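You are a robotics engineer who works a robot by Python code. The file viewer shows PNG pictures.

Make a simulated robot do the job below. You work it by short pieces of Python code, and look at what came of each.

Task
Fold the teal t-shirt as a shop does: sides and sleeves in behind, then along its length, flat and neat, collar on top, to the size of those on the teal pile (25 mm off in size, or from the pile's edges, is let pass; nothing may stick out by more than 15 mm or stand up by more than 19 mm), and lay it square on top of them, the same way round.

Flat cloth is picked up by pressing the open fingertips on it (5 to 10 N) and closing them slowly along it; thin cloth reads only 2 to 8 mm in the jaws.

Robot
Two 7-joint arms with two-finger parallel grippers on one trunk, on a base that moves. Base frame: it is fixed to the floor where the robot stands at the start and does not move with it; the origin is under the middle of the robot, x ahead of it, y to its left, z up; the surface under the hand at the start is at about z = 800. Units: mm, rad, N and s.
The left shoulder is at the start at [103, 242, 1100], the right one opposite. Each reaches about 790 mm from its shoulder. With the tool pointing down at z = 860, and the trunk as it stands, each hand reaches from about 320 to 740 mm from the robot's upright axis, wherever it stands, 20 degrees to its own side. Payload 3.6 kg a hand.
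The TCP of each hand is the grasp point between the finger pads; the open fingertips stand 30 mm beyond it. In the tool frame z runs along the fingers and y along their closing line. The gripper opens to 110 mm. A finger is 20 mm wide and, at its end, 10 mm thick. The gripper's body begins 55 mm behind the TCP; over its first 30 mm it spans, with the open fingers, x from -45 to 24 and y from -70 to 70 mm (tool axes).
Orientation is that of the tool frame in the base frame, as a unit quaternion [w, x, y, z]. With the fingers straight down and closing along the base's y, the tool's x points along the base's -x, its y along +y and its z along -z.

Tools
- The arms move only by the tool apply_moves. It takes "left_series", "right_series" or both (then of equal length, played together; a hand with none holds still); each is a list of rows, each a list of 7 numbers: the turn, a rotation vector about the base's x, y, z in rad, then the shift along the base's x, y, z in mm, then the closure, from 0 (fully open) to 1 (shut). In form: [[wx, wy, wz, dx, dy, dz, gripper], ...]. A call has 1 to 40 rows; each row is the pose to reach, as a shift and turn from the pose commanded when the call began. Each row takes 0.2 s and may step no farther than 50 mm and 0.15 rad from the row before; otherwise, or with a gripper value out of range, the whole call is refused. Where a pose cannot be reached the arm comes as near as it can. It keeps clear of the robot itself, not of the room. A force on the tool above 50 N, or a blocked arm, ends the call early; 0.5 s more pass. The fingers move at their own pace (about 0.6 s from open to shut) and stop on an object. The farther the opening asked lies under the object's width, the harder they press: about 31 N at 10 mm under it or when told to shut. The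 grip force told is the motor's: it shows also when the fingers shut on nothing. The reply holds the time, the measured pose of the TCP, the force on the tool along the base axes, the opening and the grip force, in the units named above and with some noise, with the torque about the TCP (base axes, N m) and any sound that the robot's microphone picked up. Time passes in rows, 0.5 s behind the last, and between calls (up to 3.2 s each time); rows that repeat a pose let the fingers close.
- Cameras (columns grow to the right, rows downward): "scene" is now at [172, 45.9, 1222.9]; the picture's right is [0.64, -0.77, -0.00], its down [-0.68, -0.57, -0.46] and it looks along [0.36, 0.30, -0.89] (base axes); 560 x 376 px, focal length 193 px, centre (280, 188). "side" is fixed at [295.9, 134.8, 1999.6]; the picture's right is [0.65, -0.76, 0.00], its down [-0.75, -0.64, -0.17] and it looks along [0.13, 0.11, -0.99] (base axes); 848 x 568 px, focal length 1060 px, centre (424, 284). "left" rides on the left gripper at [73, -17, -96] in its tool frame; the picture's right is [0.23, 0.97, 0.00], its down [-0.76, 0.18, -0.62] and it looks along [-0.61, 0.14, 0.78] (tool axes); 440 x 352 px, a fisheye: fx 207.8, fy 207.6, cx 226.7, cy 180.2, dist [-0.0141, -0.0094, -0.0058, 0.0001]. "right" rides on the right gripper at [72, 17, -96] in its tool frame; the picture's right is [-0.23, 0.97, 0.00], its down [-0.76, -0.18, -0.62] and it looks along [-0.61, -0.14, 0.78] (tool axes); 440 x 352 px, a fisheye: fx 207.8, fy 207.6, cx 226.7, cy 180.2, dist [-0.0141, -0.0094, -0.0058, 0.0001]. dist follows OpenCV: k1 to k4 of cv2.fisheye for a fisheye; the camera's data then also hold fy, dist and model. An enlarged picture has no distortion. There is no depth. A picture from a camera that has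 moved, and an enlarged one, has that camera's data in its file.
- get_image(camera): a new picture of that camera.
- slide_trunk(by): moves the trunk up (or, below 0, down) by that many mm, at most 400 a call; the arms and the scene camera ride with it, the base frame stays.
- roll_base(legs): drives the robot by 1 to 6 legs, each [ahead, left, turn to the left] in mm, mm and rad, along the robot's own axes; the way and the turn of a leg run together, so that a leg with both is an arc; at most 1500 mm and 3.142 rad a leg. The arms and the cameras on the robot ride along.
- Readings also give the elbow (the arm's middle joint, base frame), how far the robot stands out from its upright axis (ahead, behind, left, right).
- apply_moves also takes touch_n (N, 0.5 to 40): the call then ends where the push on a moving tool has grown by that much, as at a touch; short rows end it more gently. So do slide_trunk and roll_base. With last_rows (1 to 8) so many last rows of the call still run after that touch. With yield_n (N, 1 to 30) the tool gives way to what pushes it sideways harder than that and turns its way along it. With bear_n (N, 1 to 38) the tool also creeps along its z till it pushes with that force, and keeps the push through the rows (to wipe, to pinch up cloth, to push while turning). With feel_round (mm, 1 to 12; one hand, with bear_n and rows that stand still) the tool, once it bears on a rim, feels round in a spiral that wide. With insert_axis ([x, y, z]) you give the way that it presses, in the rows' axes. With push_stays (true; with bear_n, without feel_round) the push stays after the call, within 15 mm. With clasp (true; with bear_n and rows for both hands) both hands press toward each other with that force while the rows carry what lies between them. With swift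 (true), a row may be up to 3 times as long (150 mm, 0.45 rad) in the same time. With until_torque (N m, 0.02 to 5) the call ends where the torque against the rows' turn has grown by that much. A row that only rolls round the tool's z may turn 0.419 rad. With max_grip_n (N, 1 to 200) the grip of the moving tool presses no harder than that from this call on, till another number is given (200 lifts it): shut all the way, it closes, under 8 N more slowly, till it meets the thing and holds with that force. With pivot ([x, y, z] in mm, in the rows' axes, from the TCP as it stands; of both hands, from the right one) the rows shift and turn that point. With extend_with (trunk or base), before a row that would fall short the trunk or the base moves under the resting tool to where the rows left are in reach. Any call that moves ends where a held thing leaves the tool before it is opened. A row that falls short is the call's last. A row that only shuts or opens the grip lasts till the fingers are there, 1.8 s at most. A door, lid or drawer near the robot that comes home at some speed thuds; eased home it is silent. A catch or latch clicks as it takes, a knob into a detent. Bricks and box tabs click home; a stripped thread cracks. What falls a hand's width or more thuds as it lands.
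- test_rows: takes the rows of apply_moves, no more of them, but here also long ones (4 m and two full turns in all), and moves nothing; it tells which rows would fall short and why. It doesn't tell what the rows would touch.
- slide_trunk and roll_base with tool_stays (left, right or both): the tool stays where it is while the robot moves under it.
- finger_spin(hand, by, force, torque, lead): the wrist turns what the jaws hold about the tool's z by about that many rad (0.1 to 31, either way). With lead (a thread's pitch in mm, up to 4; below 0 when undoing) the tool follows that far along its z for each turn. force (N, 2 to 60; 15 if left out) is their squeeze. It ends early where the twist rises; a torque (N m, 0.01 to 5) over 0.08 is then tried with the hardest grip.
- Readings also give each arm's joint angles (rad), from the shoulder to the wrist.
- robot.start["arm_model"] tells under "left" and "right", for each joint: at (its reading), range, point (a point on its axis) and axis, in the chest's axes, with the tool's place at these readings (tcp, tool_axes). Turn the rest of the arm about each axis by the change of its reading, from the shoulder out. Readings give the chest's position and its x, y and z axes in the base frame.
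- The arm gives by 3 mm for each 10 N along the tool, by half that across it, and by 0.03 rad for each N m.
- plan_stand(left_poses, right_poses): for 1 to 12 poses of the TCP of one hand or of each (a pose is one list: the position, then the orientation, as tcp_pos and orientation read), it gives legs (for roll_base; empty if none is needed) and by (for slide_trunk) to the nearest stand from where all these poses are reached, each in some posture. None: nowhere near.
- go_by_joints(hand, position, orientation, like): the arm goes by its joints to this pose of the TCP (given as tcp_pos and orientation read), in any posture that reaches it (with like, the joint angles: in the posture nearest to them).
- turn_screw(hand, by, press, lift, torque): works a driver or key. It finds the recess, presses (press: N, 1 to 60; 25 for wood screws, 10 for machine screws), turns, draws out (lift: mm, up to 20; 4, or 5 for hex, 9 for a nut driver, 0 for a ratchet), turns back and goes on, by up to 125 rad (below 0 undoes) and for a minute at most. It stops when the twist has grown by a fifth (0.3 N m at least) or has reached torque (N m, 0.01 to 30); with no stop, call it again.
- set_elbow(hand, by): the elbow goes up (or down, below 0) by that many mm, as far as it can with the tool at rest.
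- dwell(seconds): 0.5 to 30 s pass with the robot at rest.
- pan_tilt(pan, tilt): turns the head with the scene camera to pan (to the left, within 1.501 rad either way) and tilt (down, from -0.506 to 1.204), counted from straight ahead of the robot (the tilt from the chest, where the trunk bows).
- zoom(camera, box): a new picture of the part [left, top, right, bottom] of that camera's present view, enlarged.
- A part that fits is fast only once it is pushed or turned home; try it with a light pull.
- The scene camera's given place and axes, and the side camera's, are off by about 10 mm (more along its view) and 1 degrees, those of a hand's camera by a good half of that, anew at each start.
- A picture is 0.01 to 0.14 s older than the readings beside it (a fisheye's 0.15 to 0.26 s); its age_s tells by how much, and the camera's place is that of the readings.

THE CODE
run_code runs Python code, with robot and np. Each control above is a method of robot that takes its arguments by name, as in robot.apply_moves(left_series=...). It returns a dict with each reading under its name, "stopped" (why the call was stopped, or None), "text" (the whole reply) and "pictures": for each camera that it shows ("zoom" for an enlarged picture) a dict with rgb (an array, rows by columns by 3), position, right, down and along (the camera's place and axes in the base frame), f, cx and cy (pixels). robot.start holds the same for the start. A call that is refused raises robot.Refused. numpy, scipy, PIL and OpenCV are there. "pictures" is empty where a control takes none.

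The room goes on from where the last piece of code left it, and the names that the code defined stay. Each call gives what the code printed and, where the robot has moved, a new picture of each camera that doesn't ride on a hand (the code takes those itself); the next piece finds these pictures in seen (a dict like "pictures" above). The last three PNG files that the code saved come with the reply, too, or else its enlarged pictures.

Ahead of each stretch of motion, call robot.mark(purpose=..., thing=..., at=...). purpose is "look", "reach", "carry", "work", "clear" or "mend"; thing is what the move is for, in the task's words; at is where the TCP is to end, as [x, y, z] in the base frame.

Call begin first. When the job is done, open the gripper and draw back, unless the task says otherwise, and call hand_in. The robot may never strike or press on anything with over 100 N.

Request:
begin()

```text
The code runs in /workdir/runs/start0.
clock: 0.0
left_tcp_pos: [364.5, 441.2, 1043.8]
left_orientation: [-0.003, 0.001, 1.0, 0.002]
left_ft_force: [0.0, 0.0, 0.0]
left_wrist_torque: [0.0, 0.0, 0.0]
left_grip_width: 110.0
left_finger_force: 0.0
left_joint angles: [0.654, 1.745, -0.068, 2.077, 2.716, -2.274, 1.321]
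left_elbow: [108.0, 549.3, 1160.0]
right_tcp_pos: [411.5, 47.9, 1126.4]
right_orientation: [0.0, 0.002, 1.0, 0.001]
right_ft_force: [0.0, 0.0, 0.0]
right_wrist_torque: [0.0, 0.0, 0.0]
right_grip_width: 110.0
right_finger_force: 0.1
right_joint angles: [2.435, 0.072, -1.593, 1.522, -1.593, 1.983, -2.33]
right_elbow: [356.0, -235.1, 1285.1]
trunk travel left (down, up): [-218.0, 545.0]
robot x, y, heading: [-1.5, 0.0, 0.002]
stands out: [470.0, 270.0, 620.0, 300.0]
chest position: [83.8, 0.3, 1104.6]
chest axes: [[0.9729, -0.0001, -0.2313], [0.0, 1.0, -0.0002], [0.2313, 0.0002, 0.9729]]
head pan, tilt: [0.696, 1.087]
at 0 s; pictures: scene, side
```

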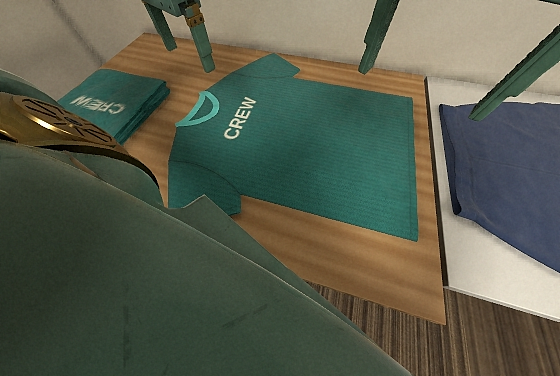

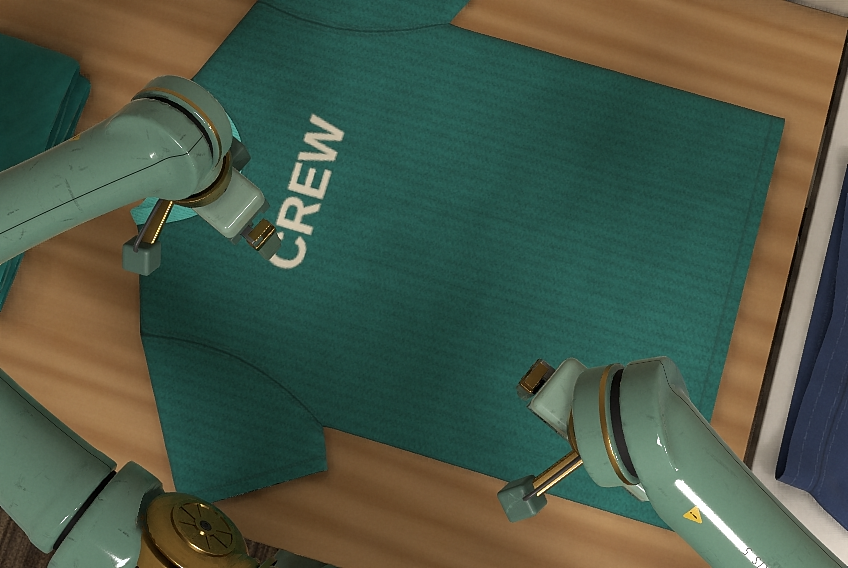

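```python
import numpy as np, cv2, json
from PIL import Image
print(robot.start.keys())
for k,v in robot.start['pictures'].items():
    print(k,{a:b for a,b in v.items() if a!='rgb'})
print(robot.start['arm_model'])
def save(p,name,s=1):
    im=Image.fromarray(np.asarray(p['rgb'] if isinstance(p,dict) else p).astype(np.uint8))
    if s!=1: im=im.resize((int(im.width*s),int(im.height*s)),Image.LANCZOS)
    im.save(name)
L=robot.get_image(camera='left'); R=robot.get_image(camera='right')
print(L.keys())
save(L['pictures']['left'],'l.png',2); save(R['pictures']['right'],'r.png',2)
save(robot.start['pictures']['scene'],'s.png',2.5)
for k,v in L['pictures'].items():
    print(k,{a:b for a,b in v.items() if a!='rgb'})
```

```text
dict_keys(['stopped', 'text', 'clock', 'left_tcp_pos', 'left_orientation', 'left_ft_force', 'left_wrist_torque', 'left_grip_width', 'left_finger_force', 'left_joint angles', 'left_elbow', 'right_tcp_pos', 'right_orientation', 'right_ft_force', 'right_wrist_torque', 'right_grip_width', 'right_finger_force', 'right_joint angles', 'right_elbow', 'trunk travel left (down, up)', 'robot x, y, heading', 'stands out', 'chest position', 'chest axes', 'head pan, tilt', 'pictures', 'arm_model'])
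scene {'position': array([ 172. ,   45.9, 1222.9]), 'right': array([ 6.421e-01, -7.666e-01, -2.000e-04]), 'down': array([-0.6792, -0.5687, -0.464 ]), 'along': array([ 0.3556,  0.298 , -0.8858]), 'f': 192.6, 'cx': 280.0, 'cy': 188.0, 'age_s': 0.037}
right {'position': array([ 339.4,   65.6, 1221.4]), 'right': array([0.2305, 0.9731, 0.003 ]), 'down': array([ 0.762 , -0.1825,  0.6214]), 'along': array([ 0.6052, -0.141 , -0.7835]), 'f': 207.8, 'cx': 226.7, 'cy': 180.2, 'fy': 207.6, 'dist': array([-0.0141, -0.0094, -0.0058,  0.0001]), 'model': 'fisheye', 'age_s': 0.229}
left {'position': array([ 292.9,  424.3, 1140.2]), 'right': array([-0.2249,  0.9743,  0.0073]), 'down': array([0.7668, 0.1724, 0.6183]), 'along': array([ 0.6012,  0.1446, -0.7859]), 'f': 207.8, 'cx': 226.7, 'cy': 180.2, 'fy': 207.6, 'dist': array([-0.0141, -0.0094, -0.0058,  0.0001]), 'model': 'fisheye', 'age_s': 0.232}
side {'position': array([ 295.9,  134.8, 1999.6]), 'right': array([ 0.6452, -0.7641,  0.    ]), 'down': array([-0.753 , -0.6358, -0.1696]), 'along': array([ 0.1296,  0.1094, -0.9855]), 'f': 1059.9, 'cx': 424.0, 'cy': 284.0, 'age_s': 0.04}
{'left': {'at': [0.6552, 1.7462, -0.06754, 2.07747, 2.71521, -2.27469, 1.32209], 'range': [[-1.15192, 2.96706], [-0.40143, 2.56563], [-2.56563, 2.56563], [0.03491, 2.51327], [-2.86234, 2.86234], [-2.86234, 2.86234], [-3.00197, 3.00197]], 'point': [[19.4, 173.4, 0.2], [19.4, 241.5, 0.2], [9.4, 333.6, 13.2], [10.4, 549.0, 59.6], [91.2, 531.2, 109.6], [243.6, 439.6, 191.6], [256.0, 439.9, 138.0]], 'axis': [[0.0001, -1.0, -0.0002], [0.7926, -0.0001, 0.6098], [0.1064, -0.9846, -0.1385], [0.5456, 0.1743, -0.8197], [-0.7785, 0.4676, -0.4187], [-0.9307, -0.2139, 0.2969], [-0.2254, -0.0057, 0.9743]], 'slides': [False, False, False, False, False, False, False], 'tcp': [286.5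, 440.7, 6.5], 'tool_axes': [[-0.9743, 0.0026, -0.2253], [0.0012, 1.0, 0.0061], [0.2254, 0.0057, -0.9743]]}, 'right': {'at': [2.43491, 0.07191, -1.59383, 1.52228, -1.59418, 1.98182, -2.33001], 'range': [[-1.15192, 2.96706], [-0.40143, 2.56563], [-2.56563, 2.56563], [0.03491, 2.51327], [-2.86234, 2.86234], [-2.86234, 2.86234], [-3.00197, 3.00197]], 'point': [[19.4, -173.9, 0.1], [19.4, -242.0, 0.1], [80.0, -248.7, 71.1], [223.2, -235.3, 238.1], [250.7, -147.4, 267.2], [269.4, 47.0, 282.2], [282.1, 47.2, 228.7]], 'axis': [[0.0001, -1.0, -0.0002], [0.7609, 0.0002, -0.6489], [0.6472, -0.072, 0.7589], [-0.7596, 0.0228, 0.65], [0.0953, 0.9925, 0.0766], [-0.4938, 0.6, -0.6294], [0.231, 0.0031, -0.973]], 'slides': [False, False, False, False, False, False, False], 'tcp': [313.3, 47.6, 97.3], 'tool_axes': [[-0.973, 0.0038, -0.231], [0.003, 1.0, 0.0039], [0.231, 0.0031, -0.973]]}}
dict_keys(['stopped', 'text', 'taken', 'pictures'])
left {'position': array([ 292.9,  424.3, 1140.2]), 'right': array([-0.2249,  0.9743,  0.0073]), 'down': array([0.7668, 0.1724, 0.6183]), 'along': array([ 0.6012,  0.1446, -0.7859]), 'f': 207.8, 'cx': 226.7, 'cy': 180.2, 'fy': 207.6, 'dist': array([-0.0141, -0.0094, -0.0058,  0.0001]), 'model': 'fisheye', 'age_s': 0.232}
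at 0 s; pictures: l.png, r.png, s.png
```

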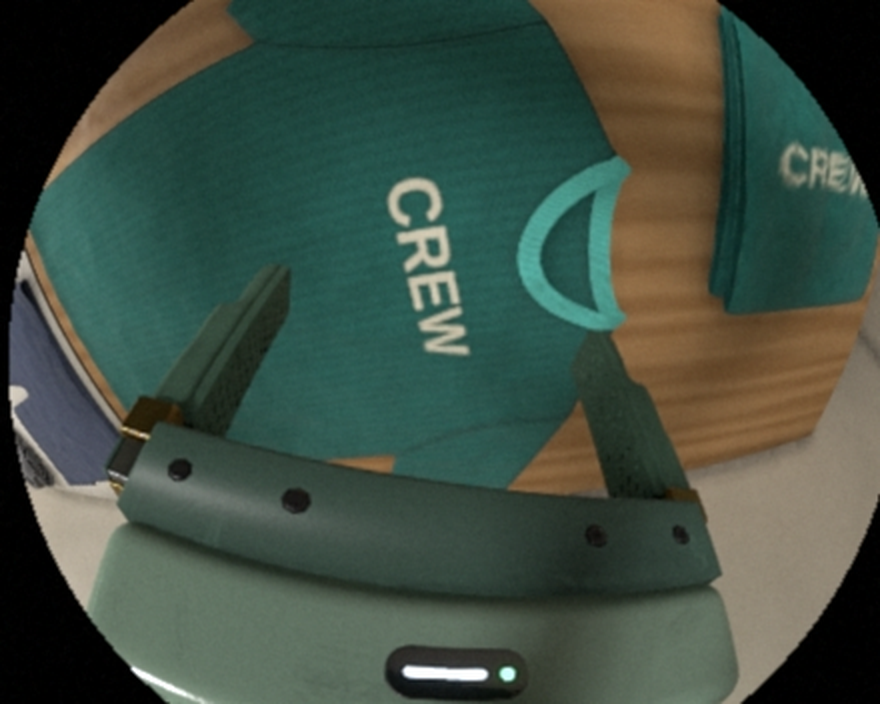

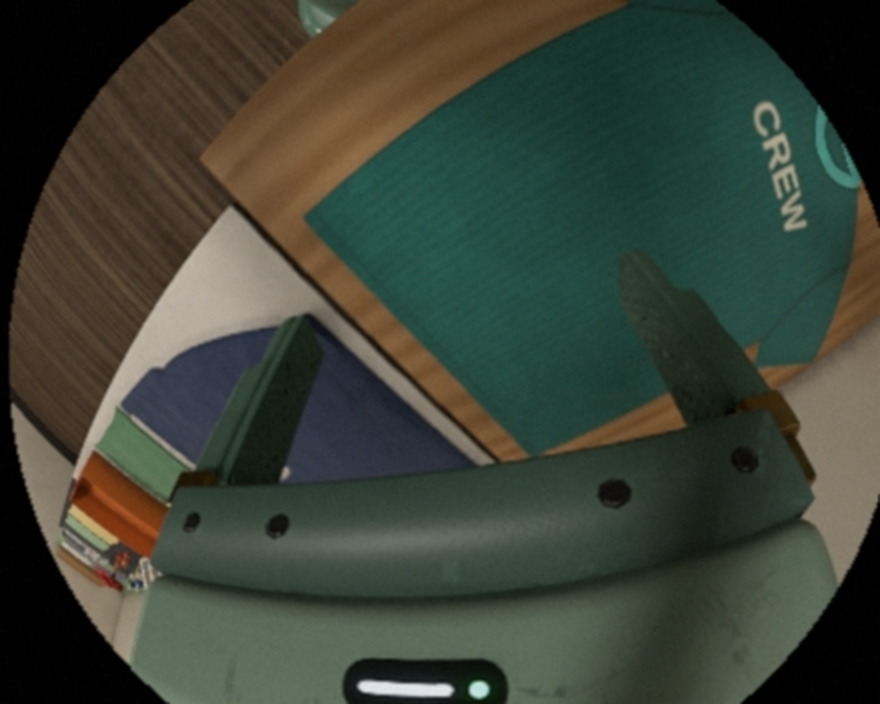

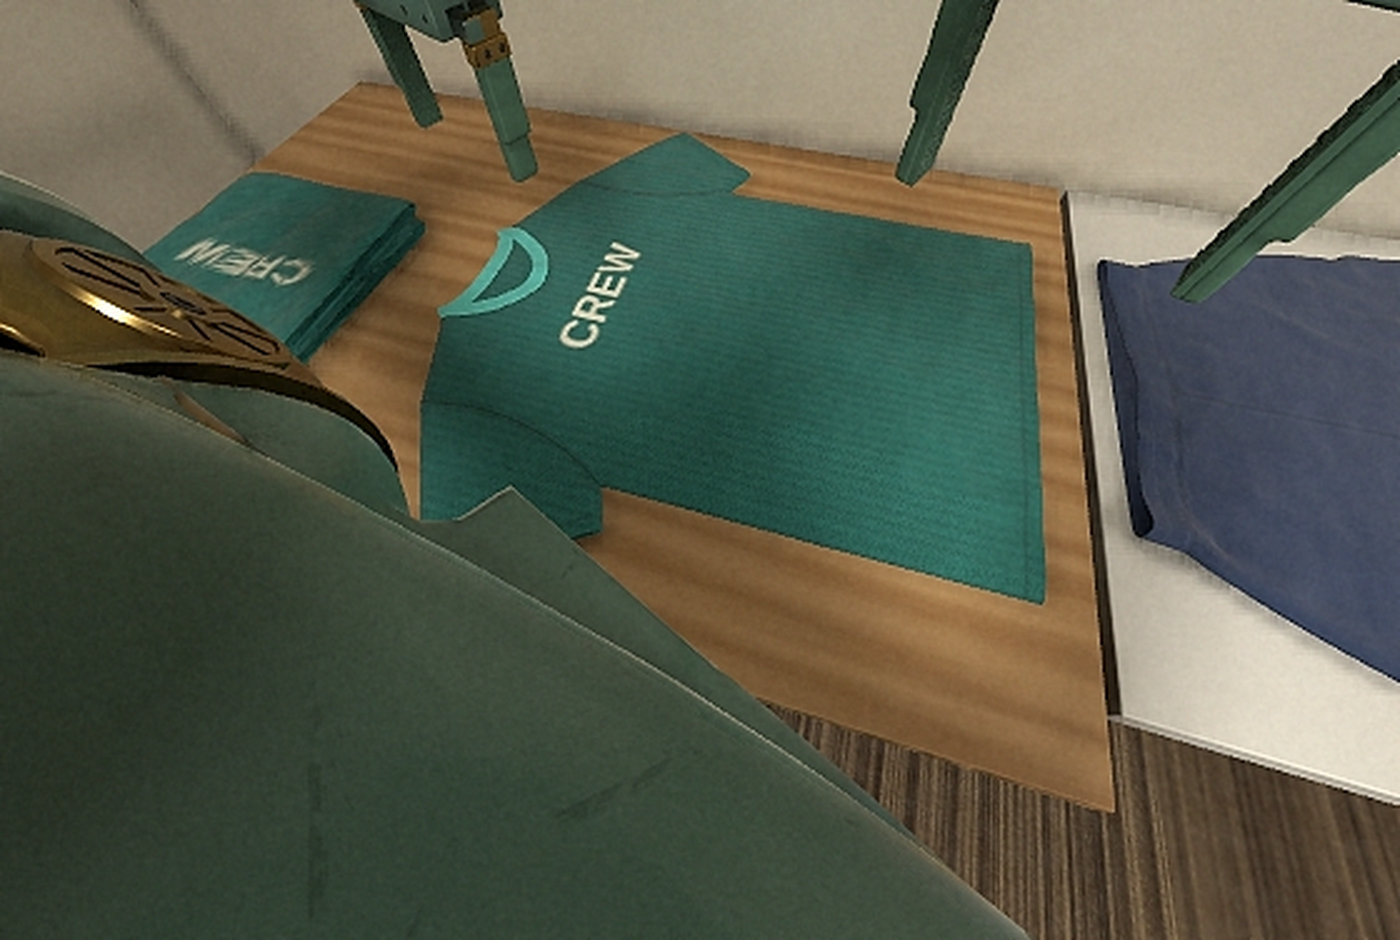

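```python
def proj(p,P):
    P=np.asarray(P,float); d=P-p['position']
    x=d@p['right']; y=d@p['down']; z=d@p['along']
    if p.get('model')=='fisheye':
        r=np.sqrt(x*x+y*y); th=np.arctan2(r,z); k=p['dist']
        td=th*(1+k[0]*th**2+k[1]*th**4+k[2]*th**6+k[3]*th**8)
        s=td/np.maximum(r,1e-9)
        u=p['cx']+p['f']*x*s; v=p['cy']+p['fy']*y*s
        u=np.where(th<1.35,u,-1e4)
    else:
        zz=np.where(z>1,z,1e-3)
        u=p['cx']+p['f']*x/zz; v=p['cy']+p.get('fy',p['f'])*y/zz
    return u,v
def ray(p,u,v):
    if p.get('model')=='fisheye':
        a=(u-p['cx'])/p['f']; b=(v-p['cy'])/p['fy']; td=np.hypot(a,b); th=td; k=p['dist']
        for _ in range(20): th=td/(1+k[0]*th**2+k[1]*th**4+k[2]*th**6+k[3]*th**8)
        d=np.sin(th)*(a*p['right']+b*p['down'])/max(td,1e-9)+np.cos(th)*p['along']
    else:
        d=(u-p['cx'])/p['f']*p['right']+(v-p['cy'])/p['f']*p['down']+p['along']
    return d/np.linalg.norm(d)
def bp(p,u,v,z=800):
    d=ray(p,u,v); return p['position']+d*(z-p['position'][2])/d[2]
def ortho(p,z=800,xr=(0,1000),yr=(-300,1100),s=1.0,grid=100,name=None):
    # image: up = +x, left = +y
    H=int((xr[1]-xr[0])*s); W=int((yr[1]-yr[0])*s)
    X,Y=np.meshgrid(xr[1]-(np.arange(H)+.5)/s, yr[1]-(np.arange(W)+.5)/s, indexing='ij')
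    u,v=proj(p,np.stack([X,Y,np.full_like(X,z)],-1))
    im=cv2.remap(np.ascontiguousarray(p['rgb']).astype(np.uint8),(u-0.5).astype(np.float32),(v-0.5).astype(np.float32),cv2.INTER_CUBIC)
    if grid:
        ov=im.copy()
        for x in range(int(np.ceil(xr[0]/grid)*grid),int(xr[1])+1,grid):
            r=int((xr[1]-x)*s); cv2.line(ov,(0,r),(W,r),(255,255,0),1); cv2.putText(im,str(x),(2,r-2),0,0.45,(255,255,255),1); cv2.putText(ov,str(x),(2,r-2),0,0.45,(255,255,255),1)
        for y in range(int(np.ceil(yr[0]/grid)*grid),int(yr[1])+1,grid):
            c=int((yr[1]-y)*s); cv2.line(ov,(c,0),(c,H),(255,255,0),1); cv2.putText(im,str(y),(c+2,12),0,0.45,(255,255,255),1); cv2.putText(ov,str(y),(c+2,12),0,0.45,(255,255,255),1)
        im=cv2.addWeighted(im,.7,ov,.3,0)
    if name: Image.fromarray(im).save(name)
    return im
S=robot.start['pictures']
ortho(S['side'],name='a.png',yr=(-400,1100)); ortho(S['scene'],name='b.png',yr=(-400,1100)); ortho(S['left'],name='c.png',yr=(-400,1100));
```

```text
at 0 s; pictures: a.png, b.png, c.png
```

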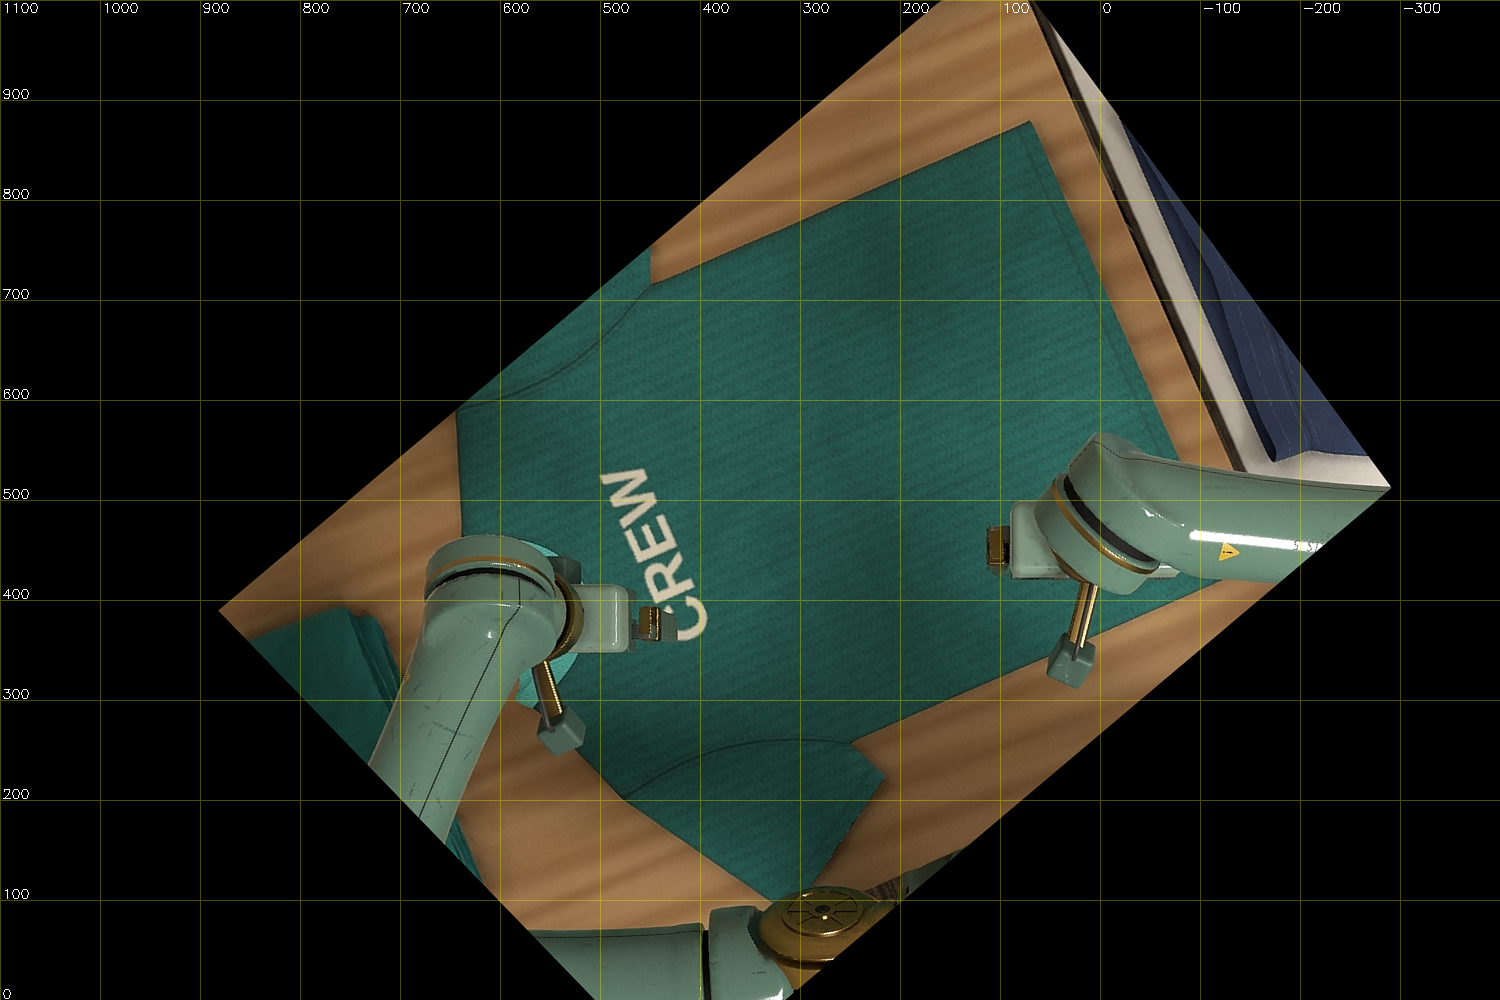

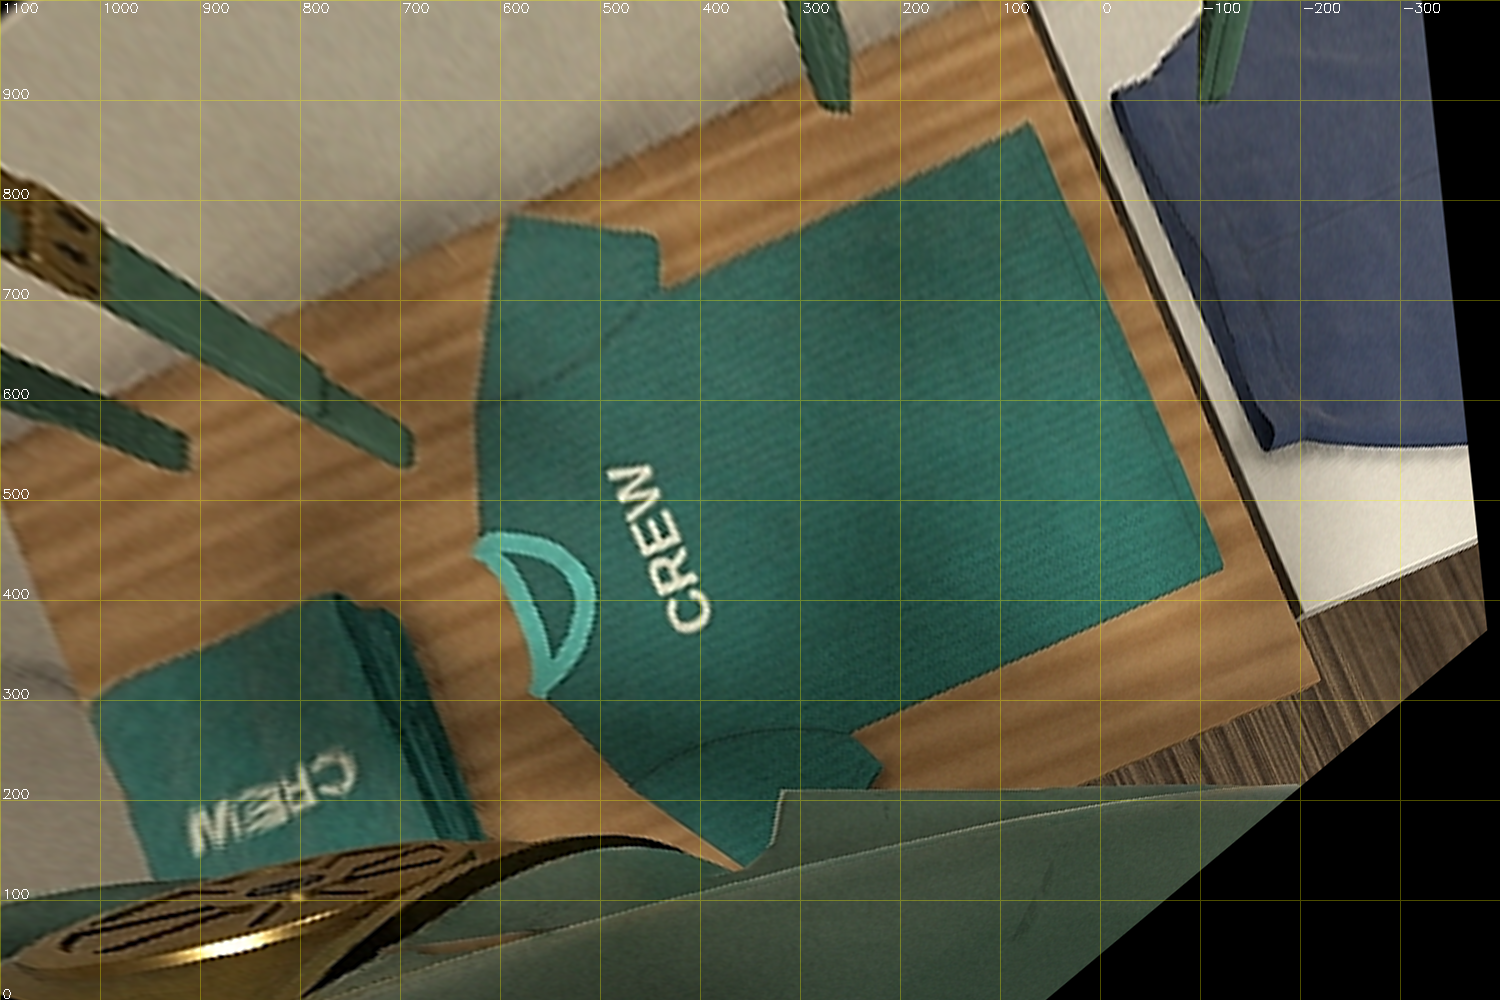

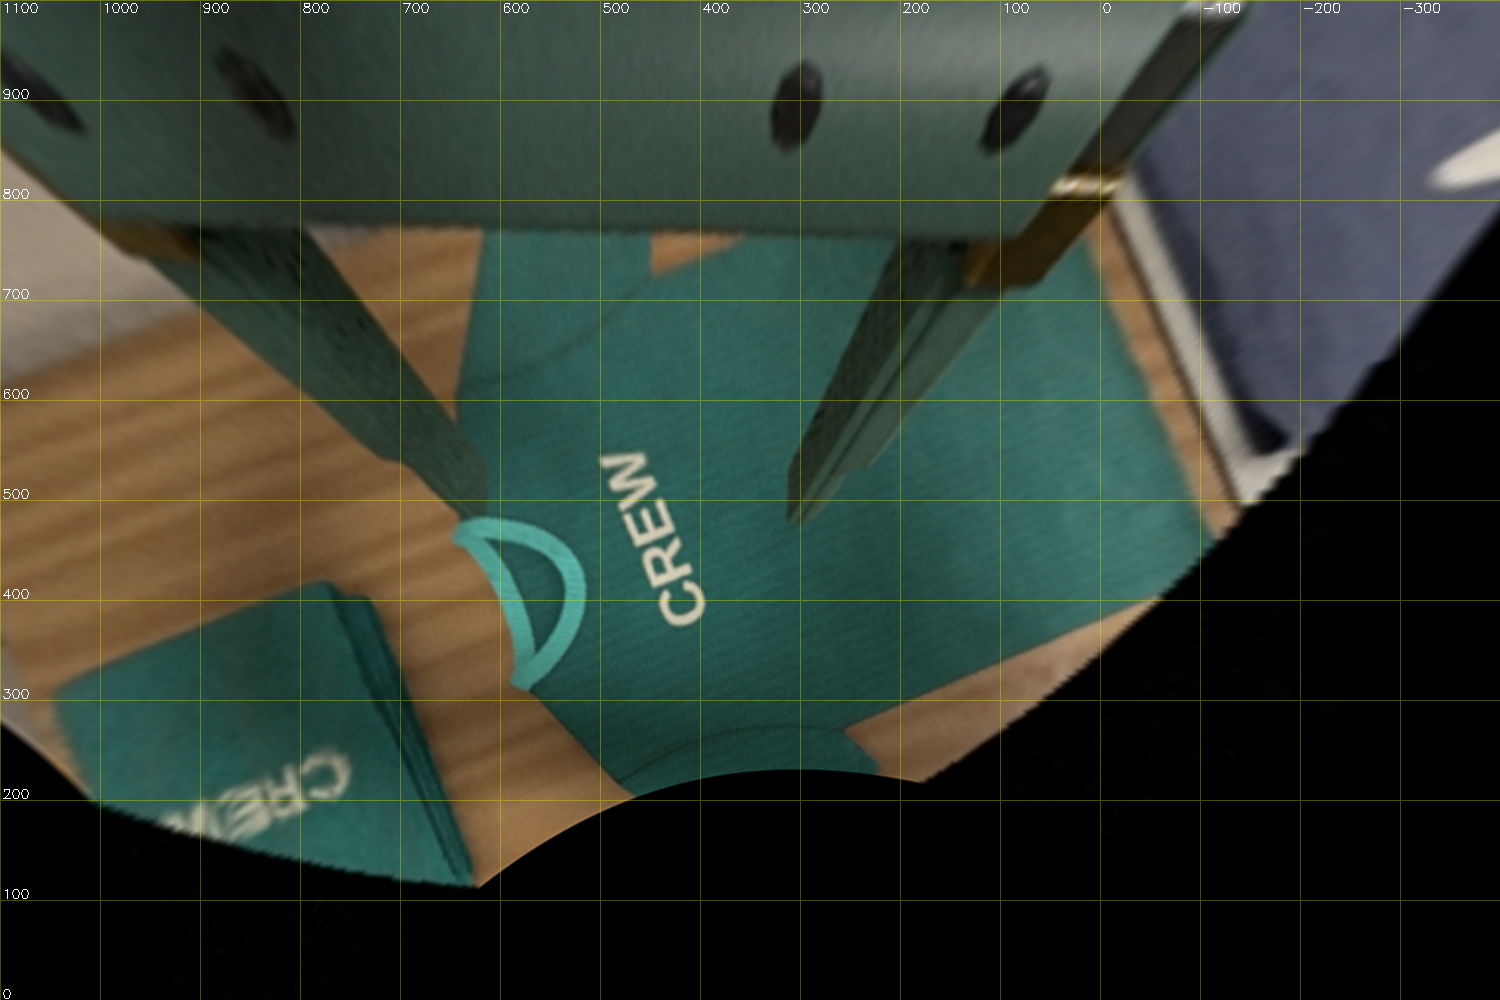

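```python
z1=robot.zoom(camera='scene',box=[40,50,200,170])['pictures']['zoom']; save(z1,'z1.png'); print(z1['rgb'].shape,{a:b for a,b in z1.items() if a!='rgb'})
z2=robot.zoom(camera='side',box=[0,0,280,360])['pictures']['zoom']; save(z2,'z2.png'); print(z2['rgb'].shape)
z3=robot.zoom(camera='left',box=[280,0,440,180])['pictures']['zoom']; save(z3,'z3.png'); print(z3['rgb'].shape,{a:b for a,b in z3.items() if a!='rgb'})
```

```text
(376, 560, 3) {'position': array([ 172. ,   45.9, 1222.9]), 'right': array([ 6.421e-01, -7.666e-01, -2.000e-04]), 'down': array([-0.6792, -0.5687, -0.464 ]), 'along': array([ 0.3556,  0.298 , -0.8858]), 'f': 603.4, 'cx': 781.3, 'cy': 432.4, 'age_s': 0.037}
(568, 848, 3)
(440, 440, 3) {'position': array([ 292.9,  424.3, 1140.2]), 'right': array([-0.2249,  0.9743,  0.0073]), 'down': array([0.7668, 0.1724, 0.6183]), 'along': array([ 0.6012,  0.1446, -0.7859]), 'f': 205.3, 'cx': -0.4, 'cy': 440.1, 'age_s': 0.232}
at 0 s; pictures: z1.png, z2.png, z3.png
```

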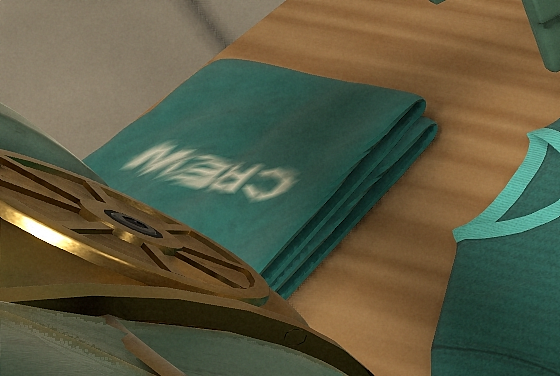

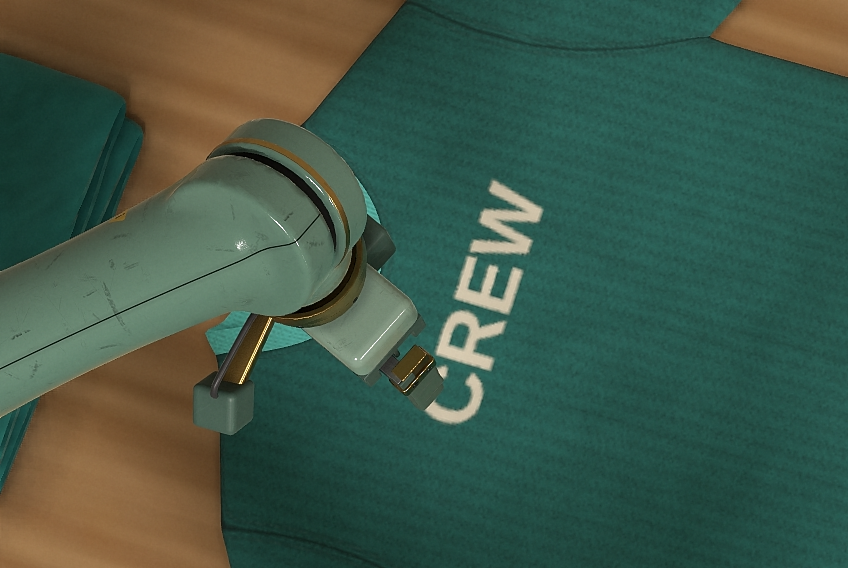

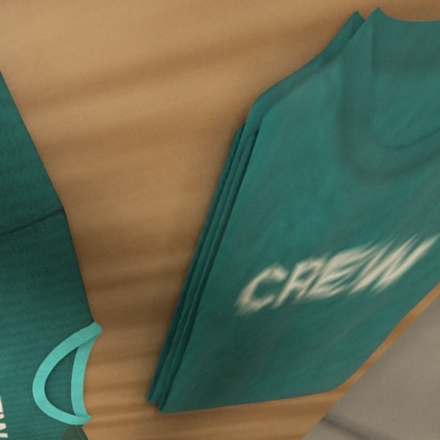

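```python
A=np.radians(23.3)
EX=np.array([np.cos(A),np.sin(A),0]); EY=np.array([-np.sin(A),np.cos(A),0]); EZ=np.array([0,0,1.])
RT=np.stack([EX,EY,EZ],1)  # table->base
def T2B(p): return RT@np.asarray(p,float)
def B2T(p): return RT.T@np.asarray(p,float)
def orthoT(p,z=800,xr=(150,1000),yr=(-400,900),s=1.0,grid=50,name=None,gain=1.0):
    H=int((xr[1]-xr[0])*s); W=int((yr[1]-yr[0])*s)
    X,Y=np.meshgrid(xr[1]-(np.arange(H)+.5)/s, yr[1]-(np.arange(W)+.5)/s, indexing='ij')
    P=np.stack([X,Y,np.full_like(X,z)],-1)@RT.T
    u,v=proj(p,P)
    im=cv2.remap(np.ascontiguousarray(p['rgb']).astype(np.uint8),(u-0.5).astype(np.float32),(v-0.5).astype(np.float32),cv2.INTER_CUBIC)
    im=np.clip(im.astype(float)*gain,0,255).astype(np.uint8)
    if grid:
        ov=im.copy()
        for x in range(int(np.ceil(xr[0]/grid)*grid),int(xr[1])+1,grid):
            r=int((xr[1]-x)*s); cv2.line(ov,(0,r),(W,r),(255,255,0),1)
        for y in range(int(np.ceil(yr[0]/grid)*grid),int(yr[1])+1,grid):
            c=int((yr[1]-y)*s); cv2.line(ov,(c,0),(c,H),(255,255,0),1)
        im=cv2.addWeighted(im,.8,ov,.2,0)
        for x in range(int(np.ceil(xr[0]/grid)*grid),int(xr[1])+1,grid):
            r=int((xr[1]-x)*s); cv2.putText(im,str(x),(2,r-2),0,0.4,(255,255,255),1)
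        for y in range(int(np.ceil(yr[0]/grid)*grid),int(yr[1])+1,grid):
            c=int((yr[1]-y)*s); cv2.putText(im,str(y),(c+2,12),0,0.4,(255,255,255),1)
    if name: Image.fromarray(im).save(name)
    return im
z4=robot.zoom(camera='left',box=[320,0,440,120])['pictures']['zoom']; save(z4,'z4.png',2); print({a:b for a,b in z4.items() if a!='rgb'})
ims=[orthoT(p,z=840,xr=(200,750),yr=(400,900),s=1.2,gain=1.4) for p in (z1,z2,z3)]
Image.fromarray(np.hstack(ims)).save('a.png')
orthoT(S['side'],name='b.png',gain=1.3);
```

```text
{'position': array([ 292.9,  424.3, 1140.2]), 'right': array([-0.2249,  0.9743,  0.0073]), 'down': array([0.7668, 0.1724, 0.6183]), 'along': array([ 0.6012,  0.1446, -0.7859]), 'f': 241.5, 'cx': -78.2, 'cy': 517.8, 'age_s': 0.232}
at 0 s; pictures: z4.png, a.png, b.png
```

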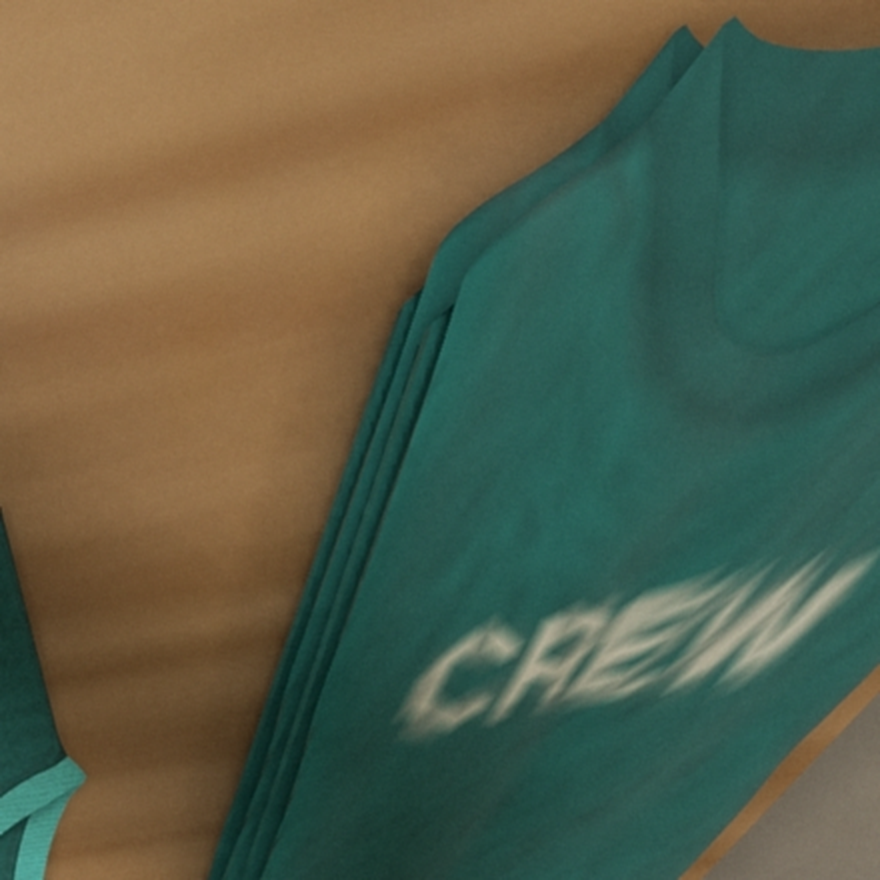

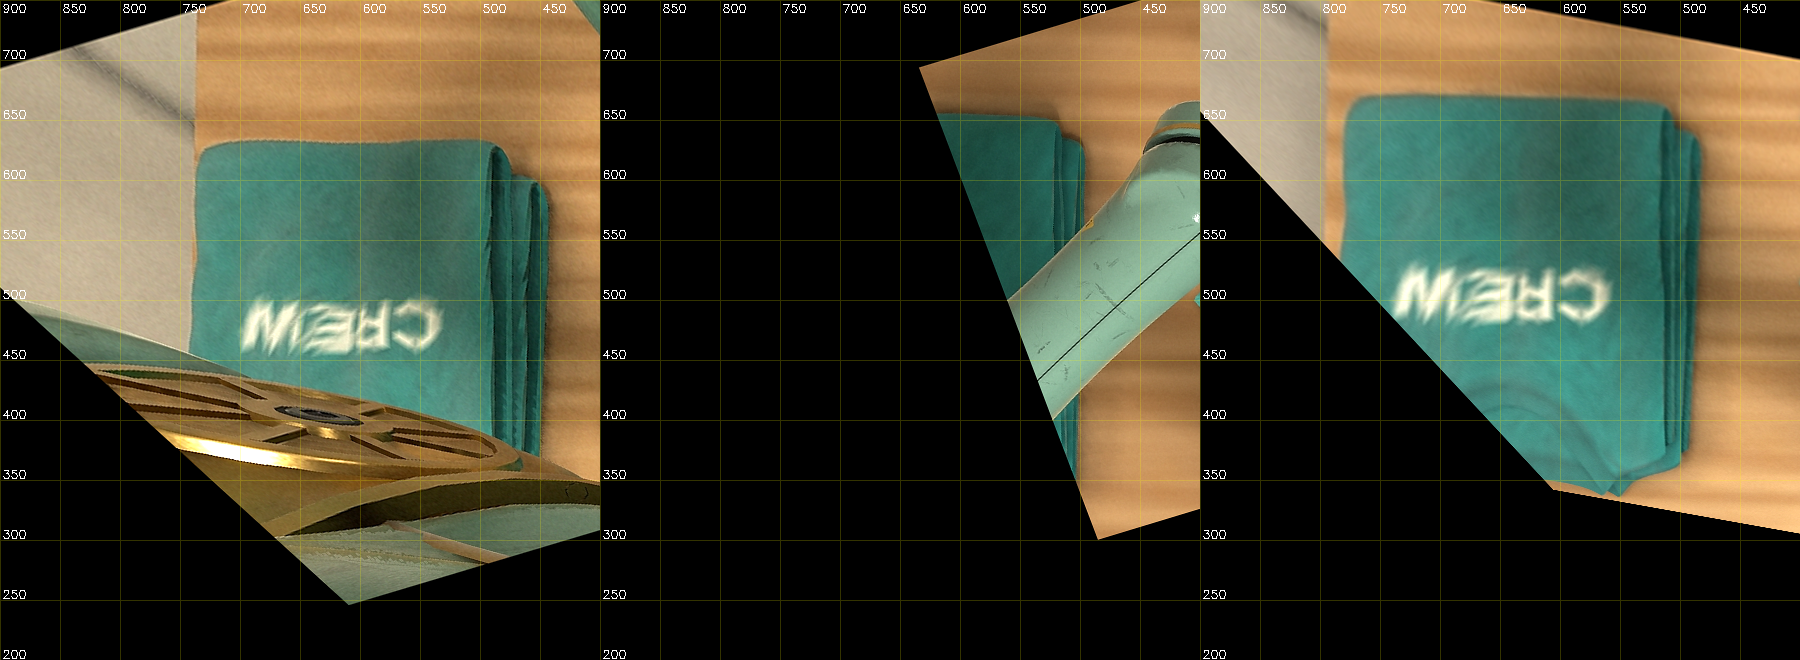

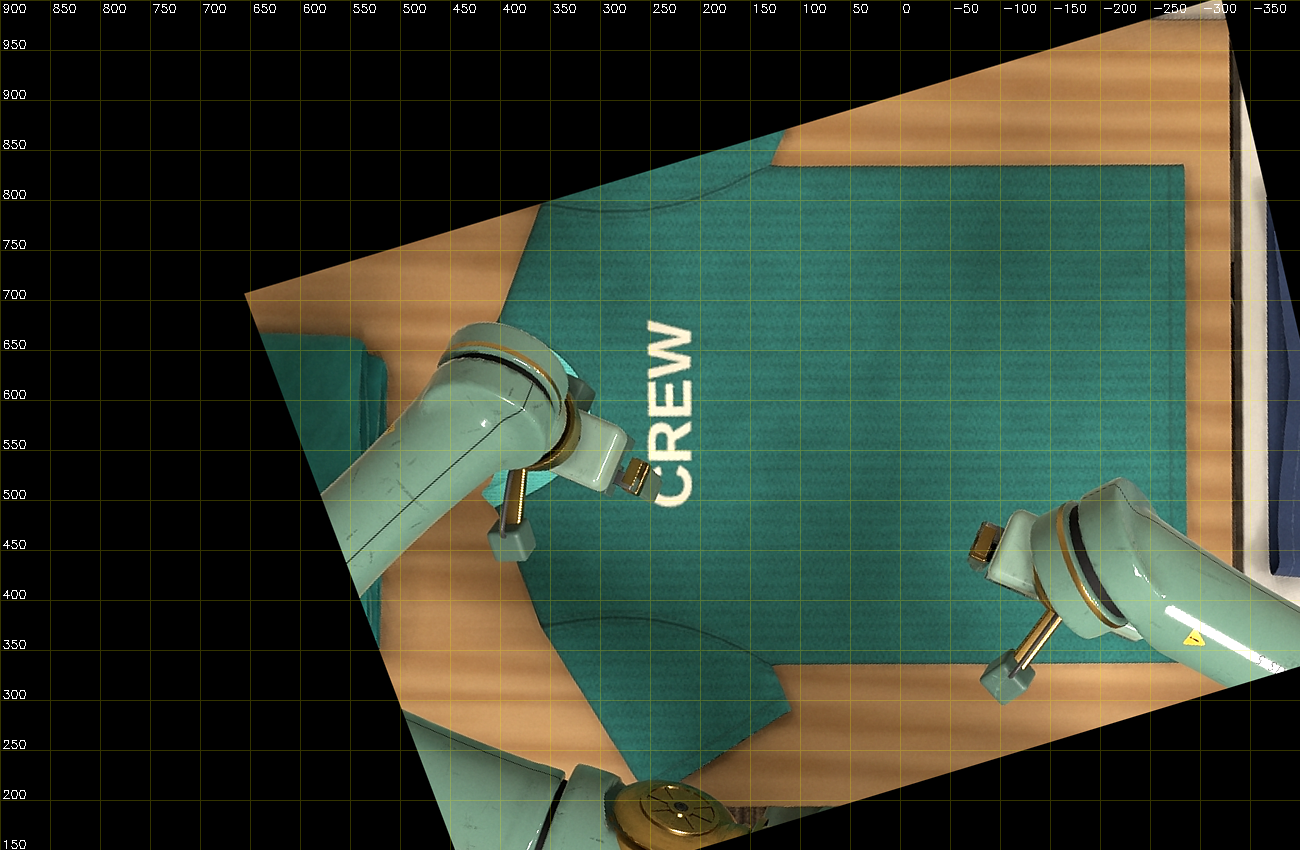

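```python
from scipy.spatial.transform import Rotation as Rot
from scipy.optimize import least_squares
from scipy.ndimage import map_coordinates
def teal(rgb):
    a=np.asarray(rgb,float); return (a[...,1]-a[...,0])
def samp(p,PT,img=None):
    u,v=proj(p,np.asarray(PT)@RT.T)
    img=teal(p['rgb']) if img is None else img
    return map_coordinates(img,[v-0.5,u-0.5],order=1,mode='constant',cval=np.nan)
ims=[orthoT(S[k],name=None,gain=1.3,xr=(150,1050),yr=(-400,500),s=1) for k in ('scene','left','right')]
Image.fromarray(np.hstack(ims[:2])).save('a.png'); Image.fromarray(ims[2]).save('b.png')
zs=robot.zoom(camera='scene',box=[150,30,450,260])['pictures']['zoom']; print(zs['f'])
orthoT(zs,name='c.png',gain=1.3,xr=(150,1050),yr=(-400,500),s=1.2);
```

```text
314.8
at 0 s; pictures: a.png, b.png, c.png
```

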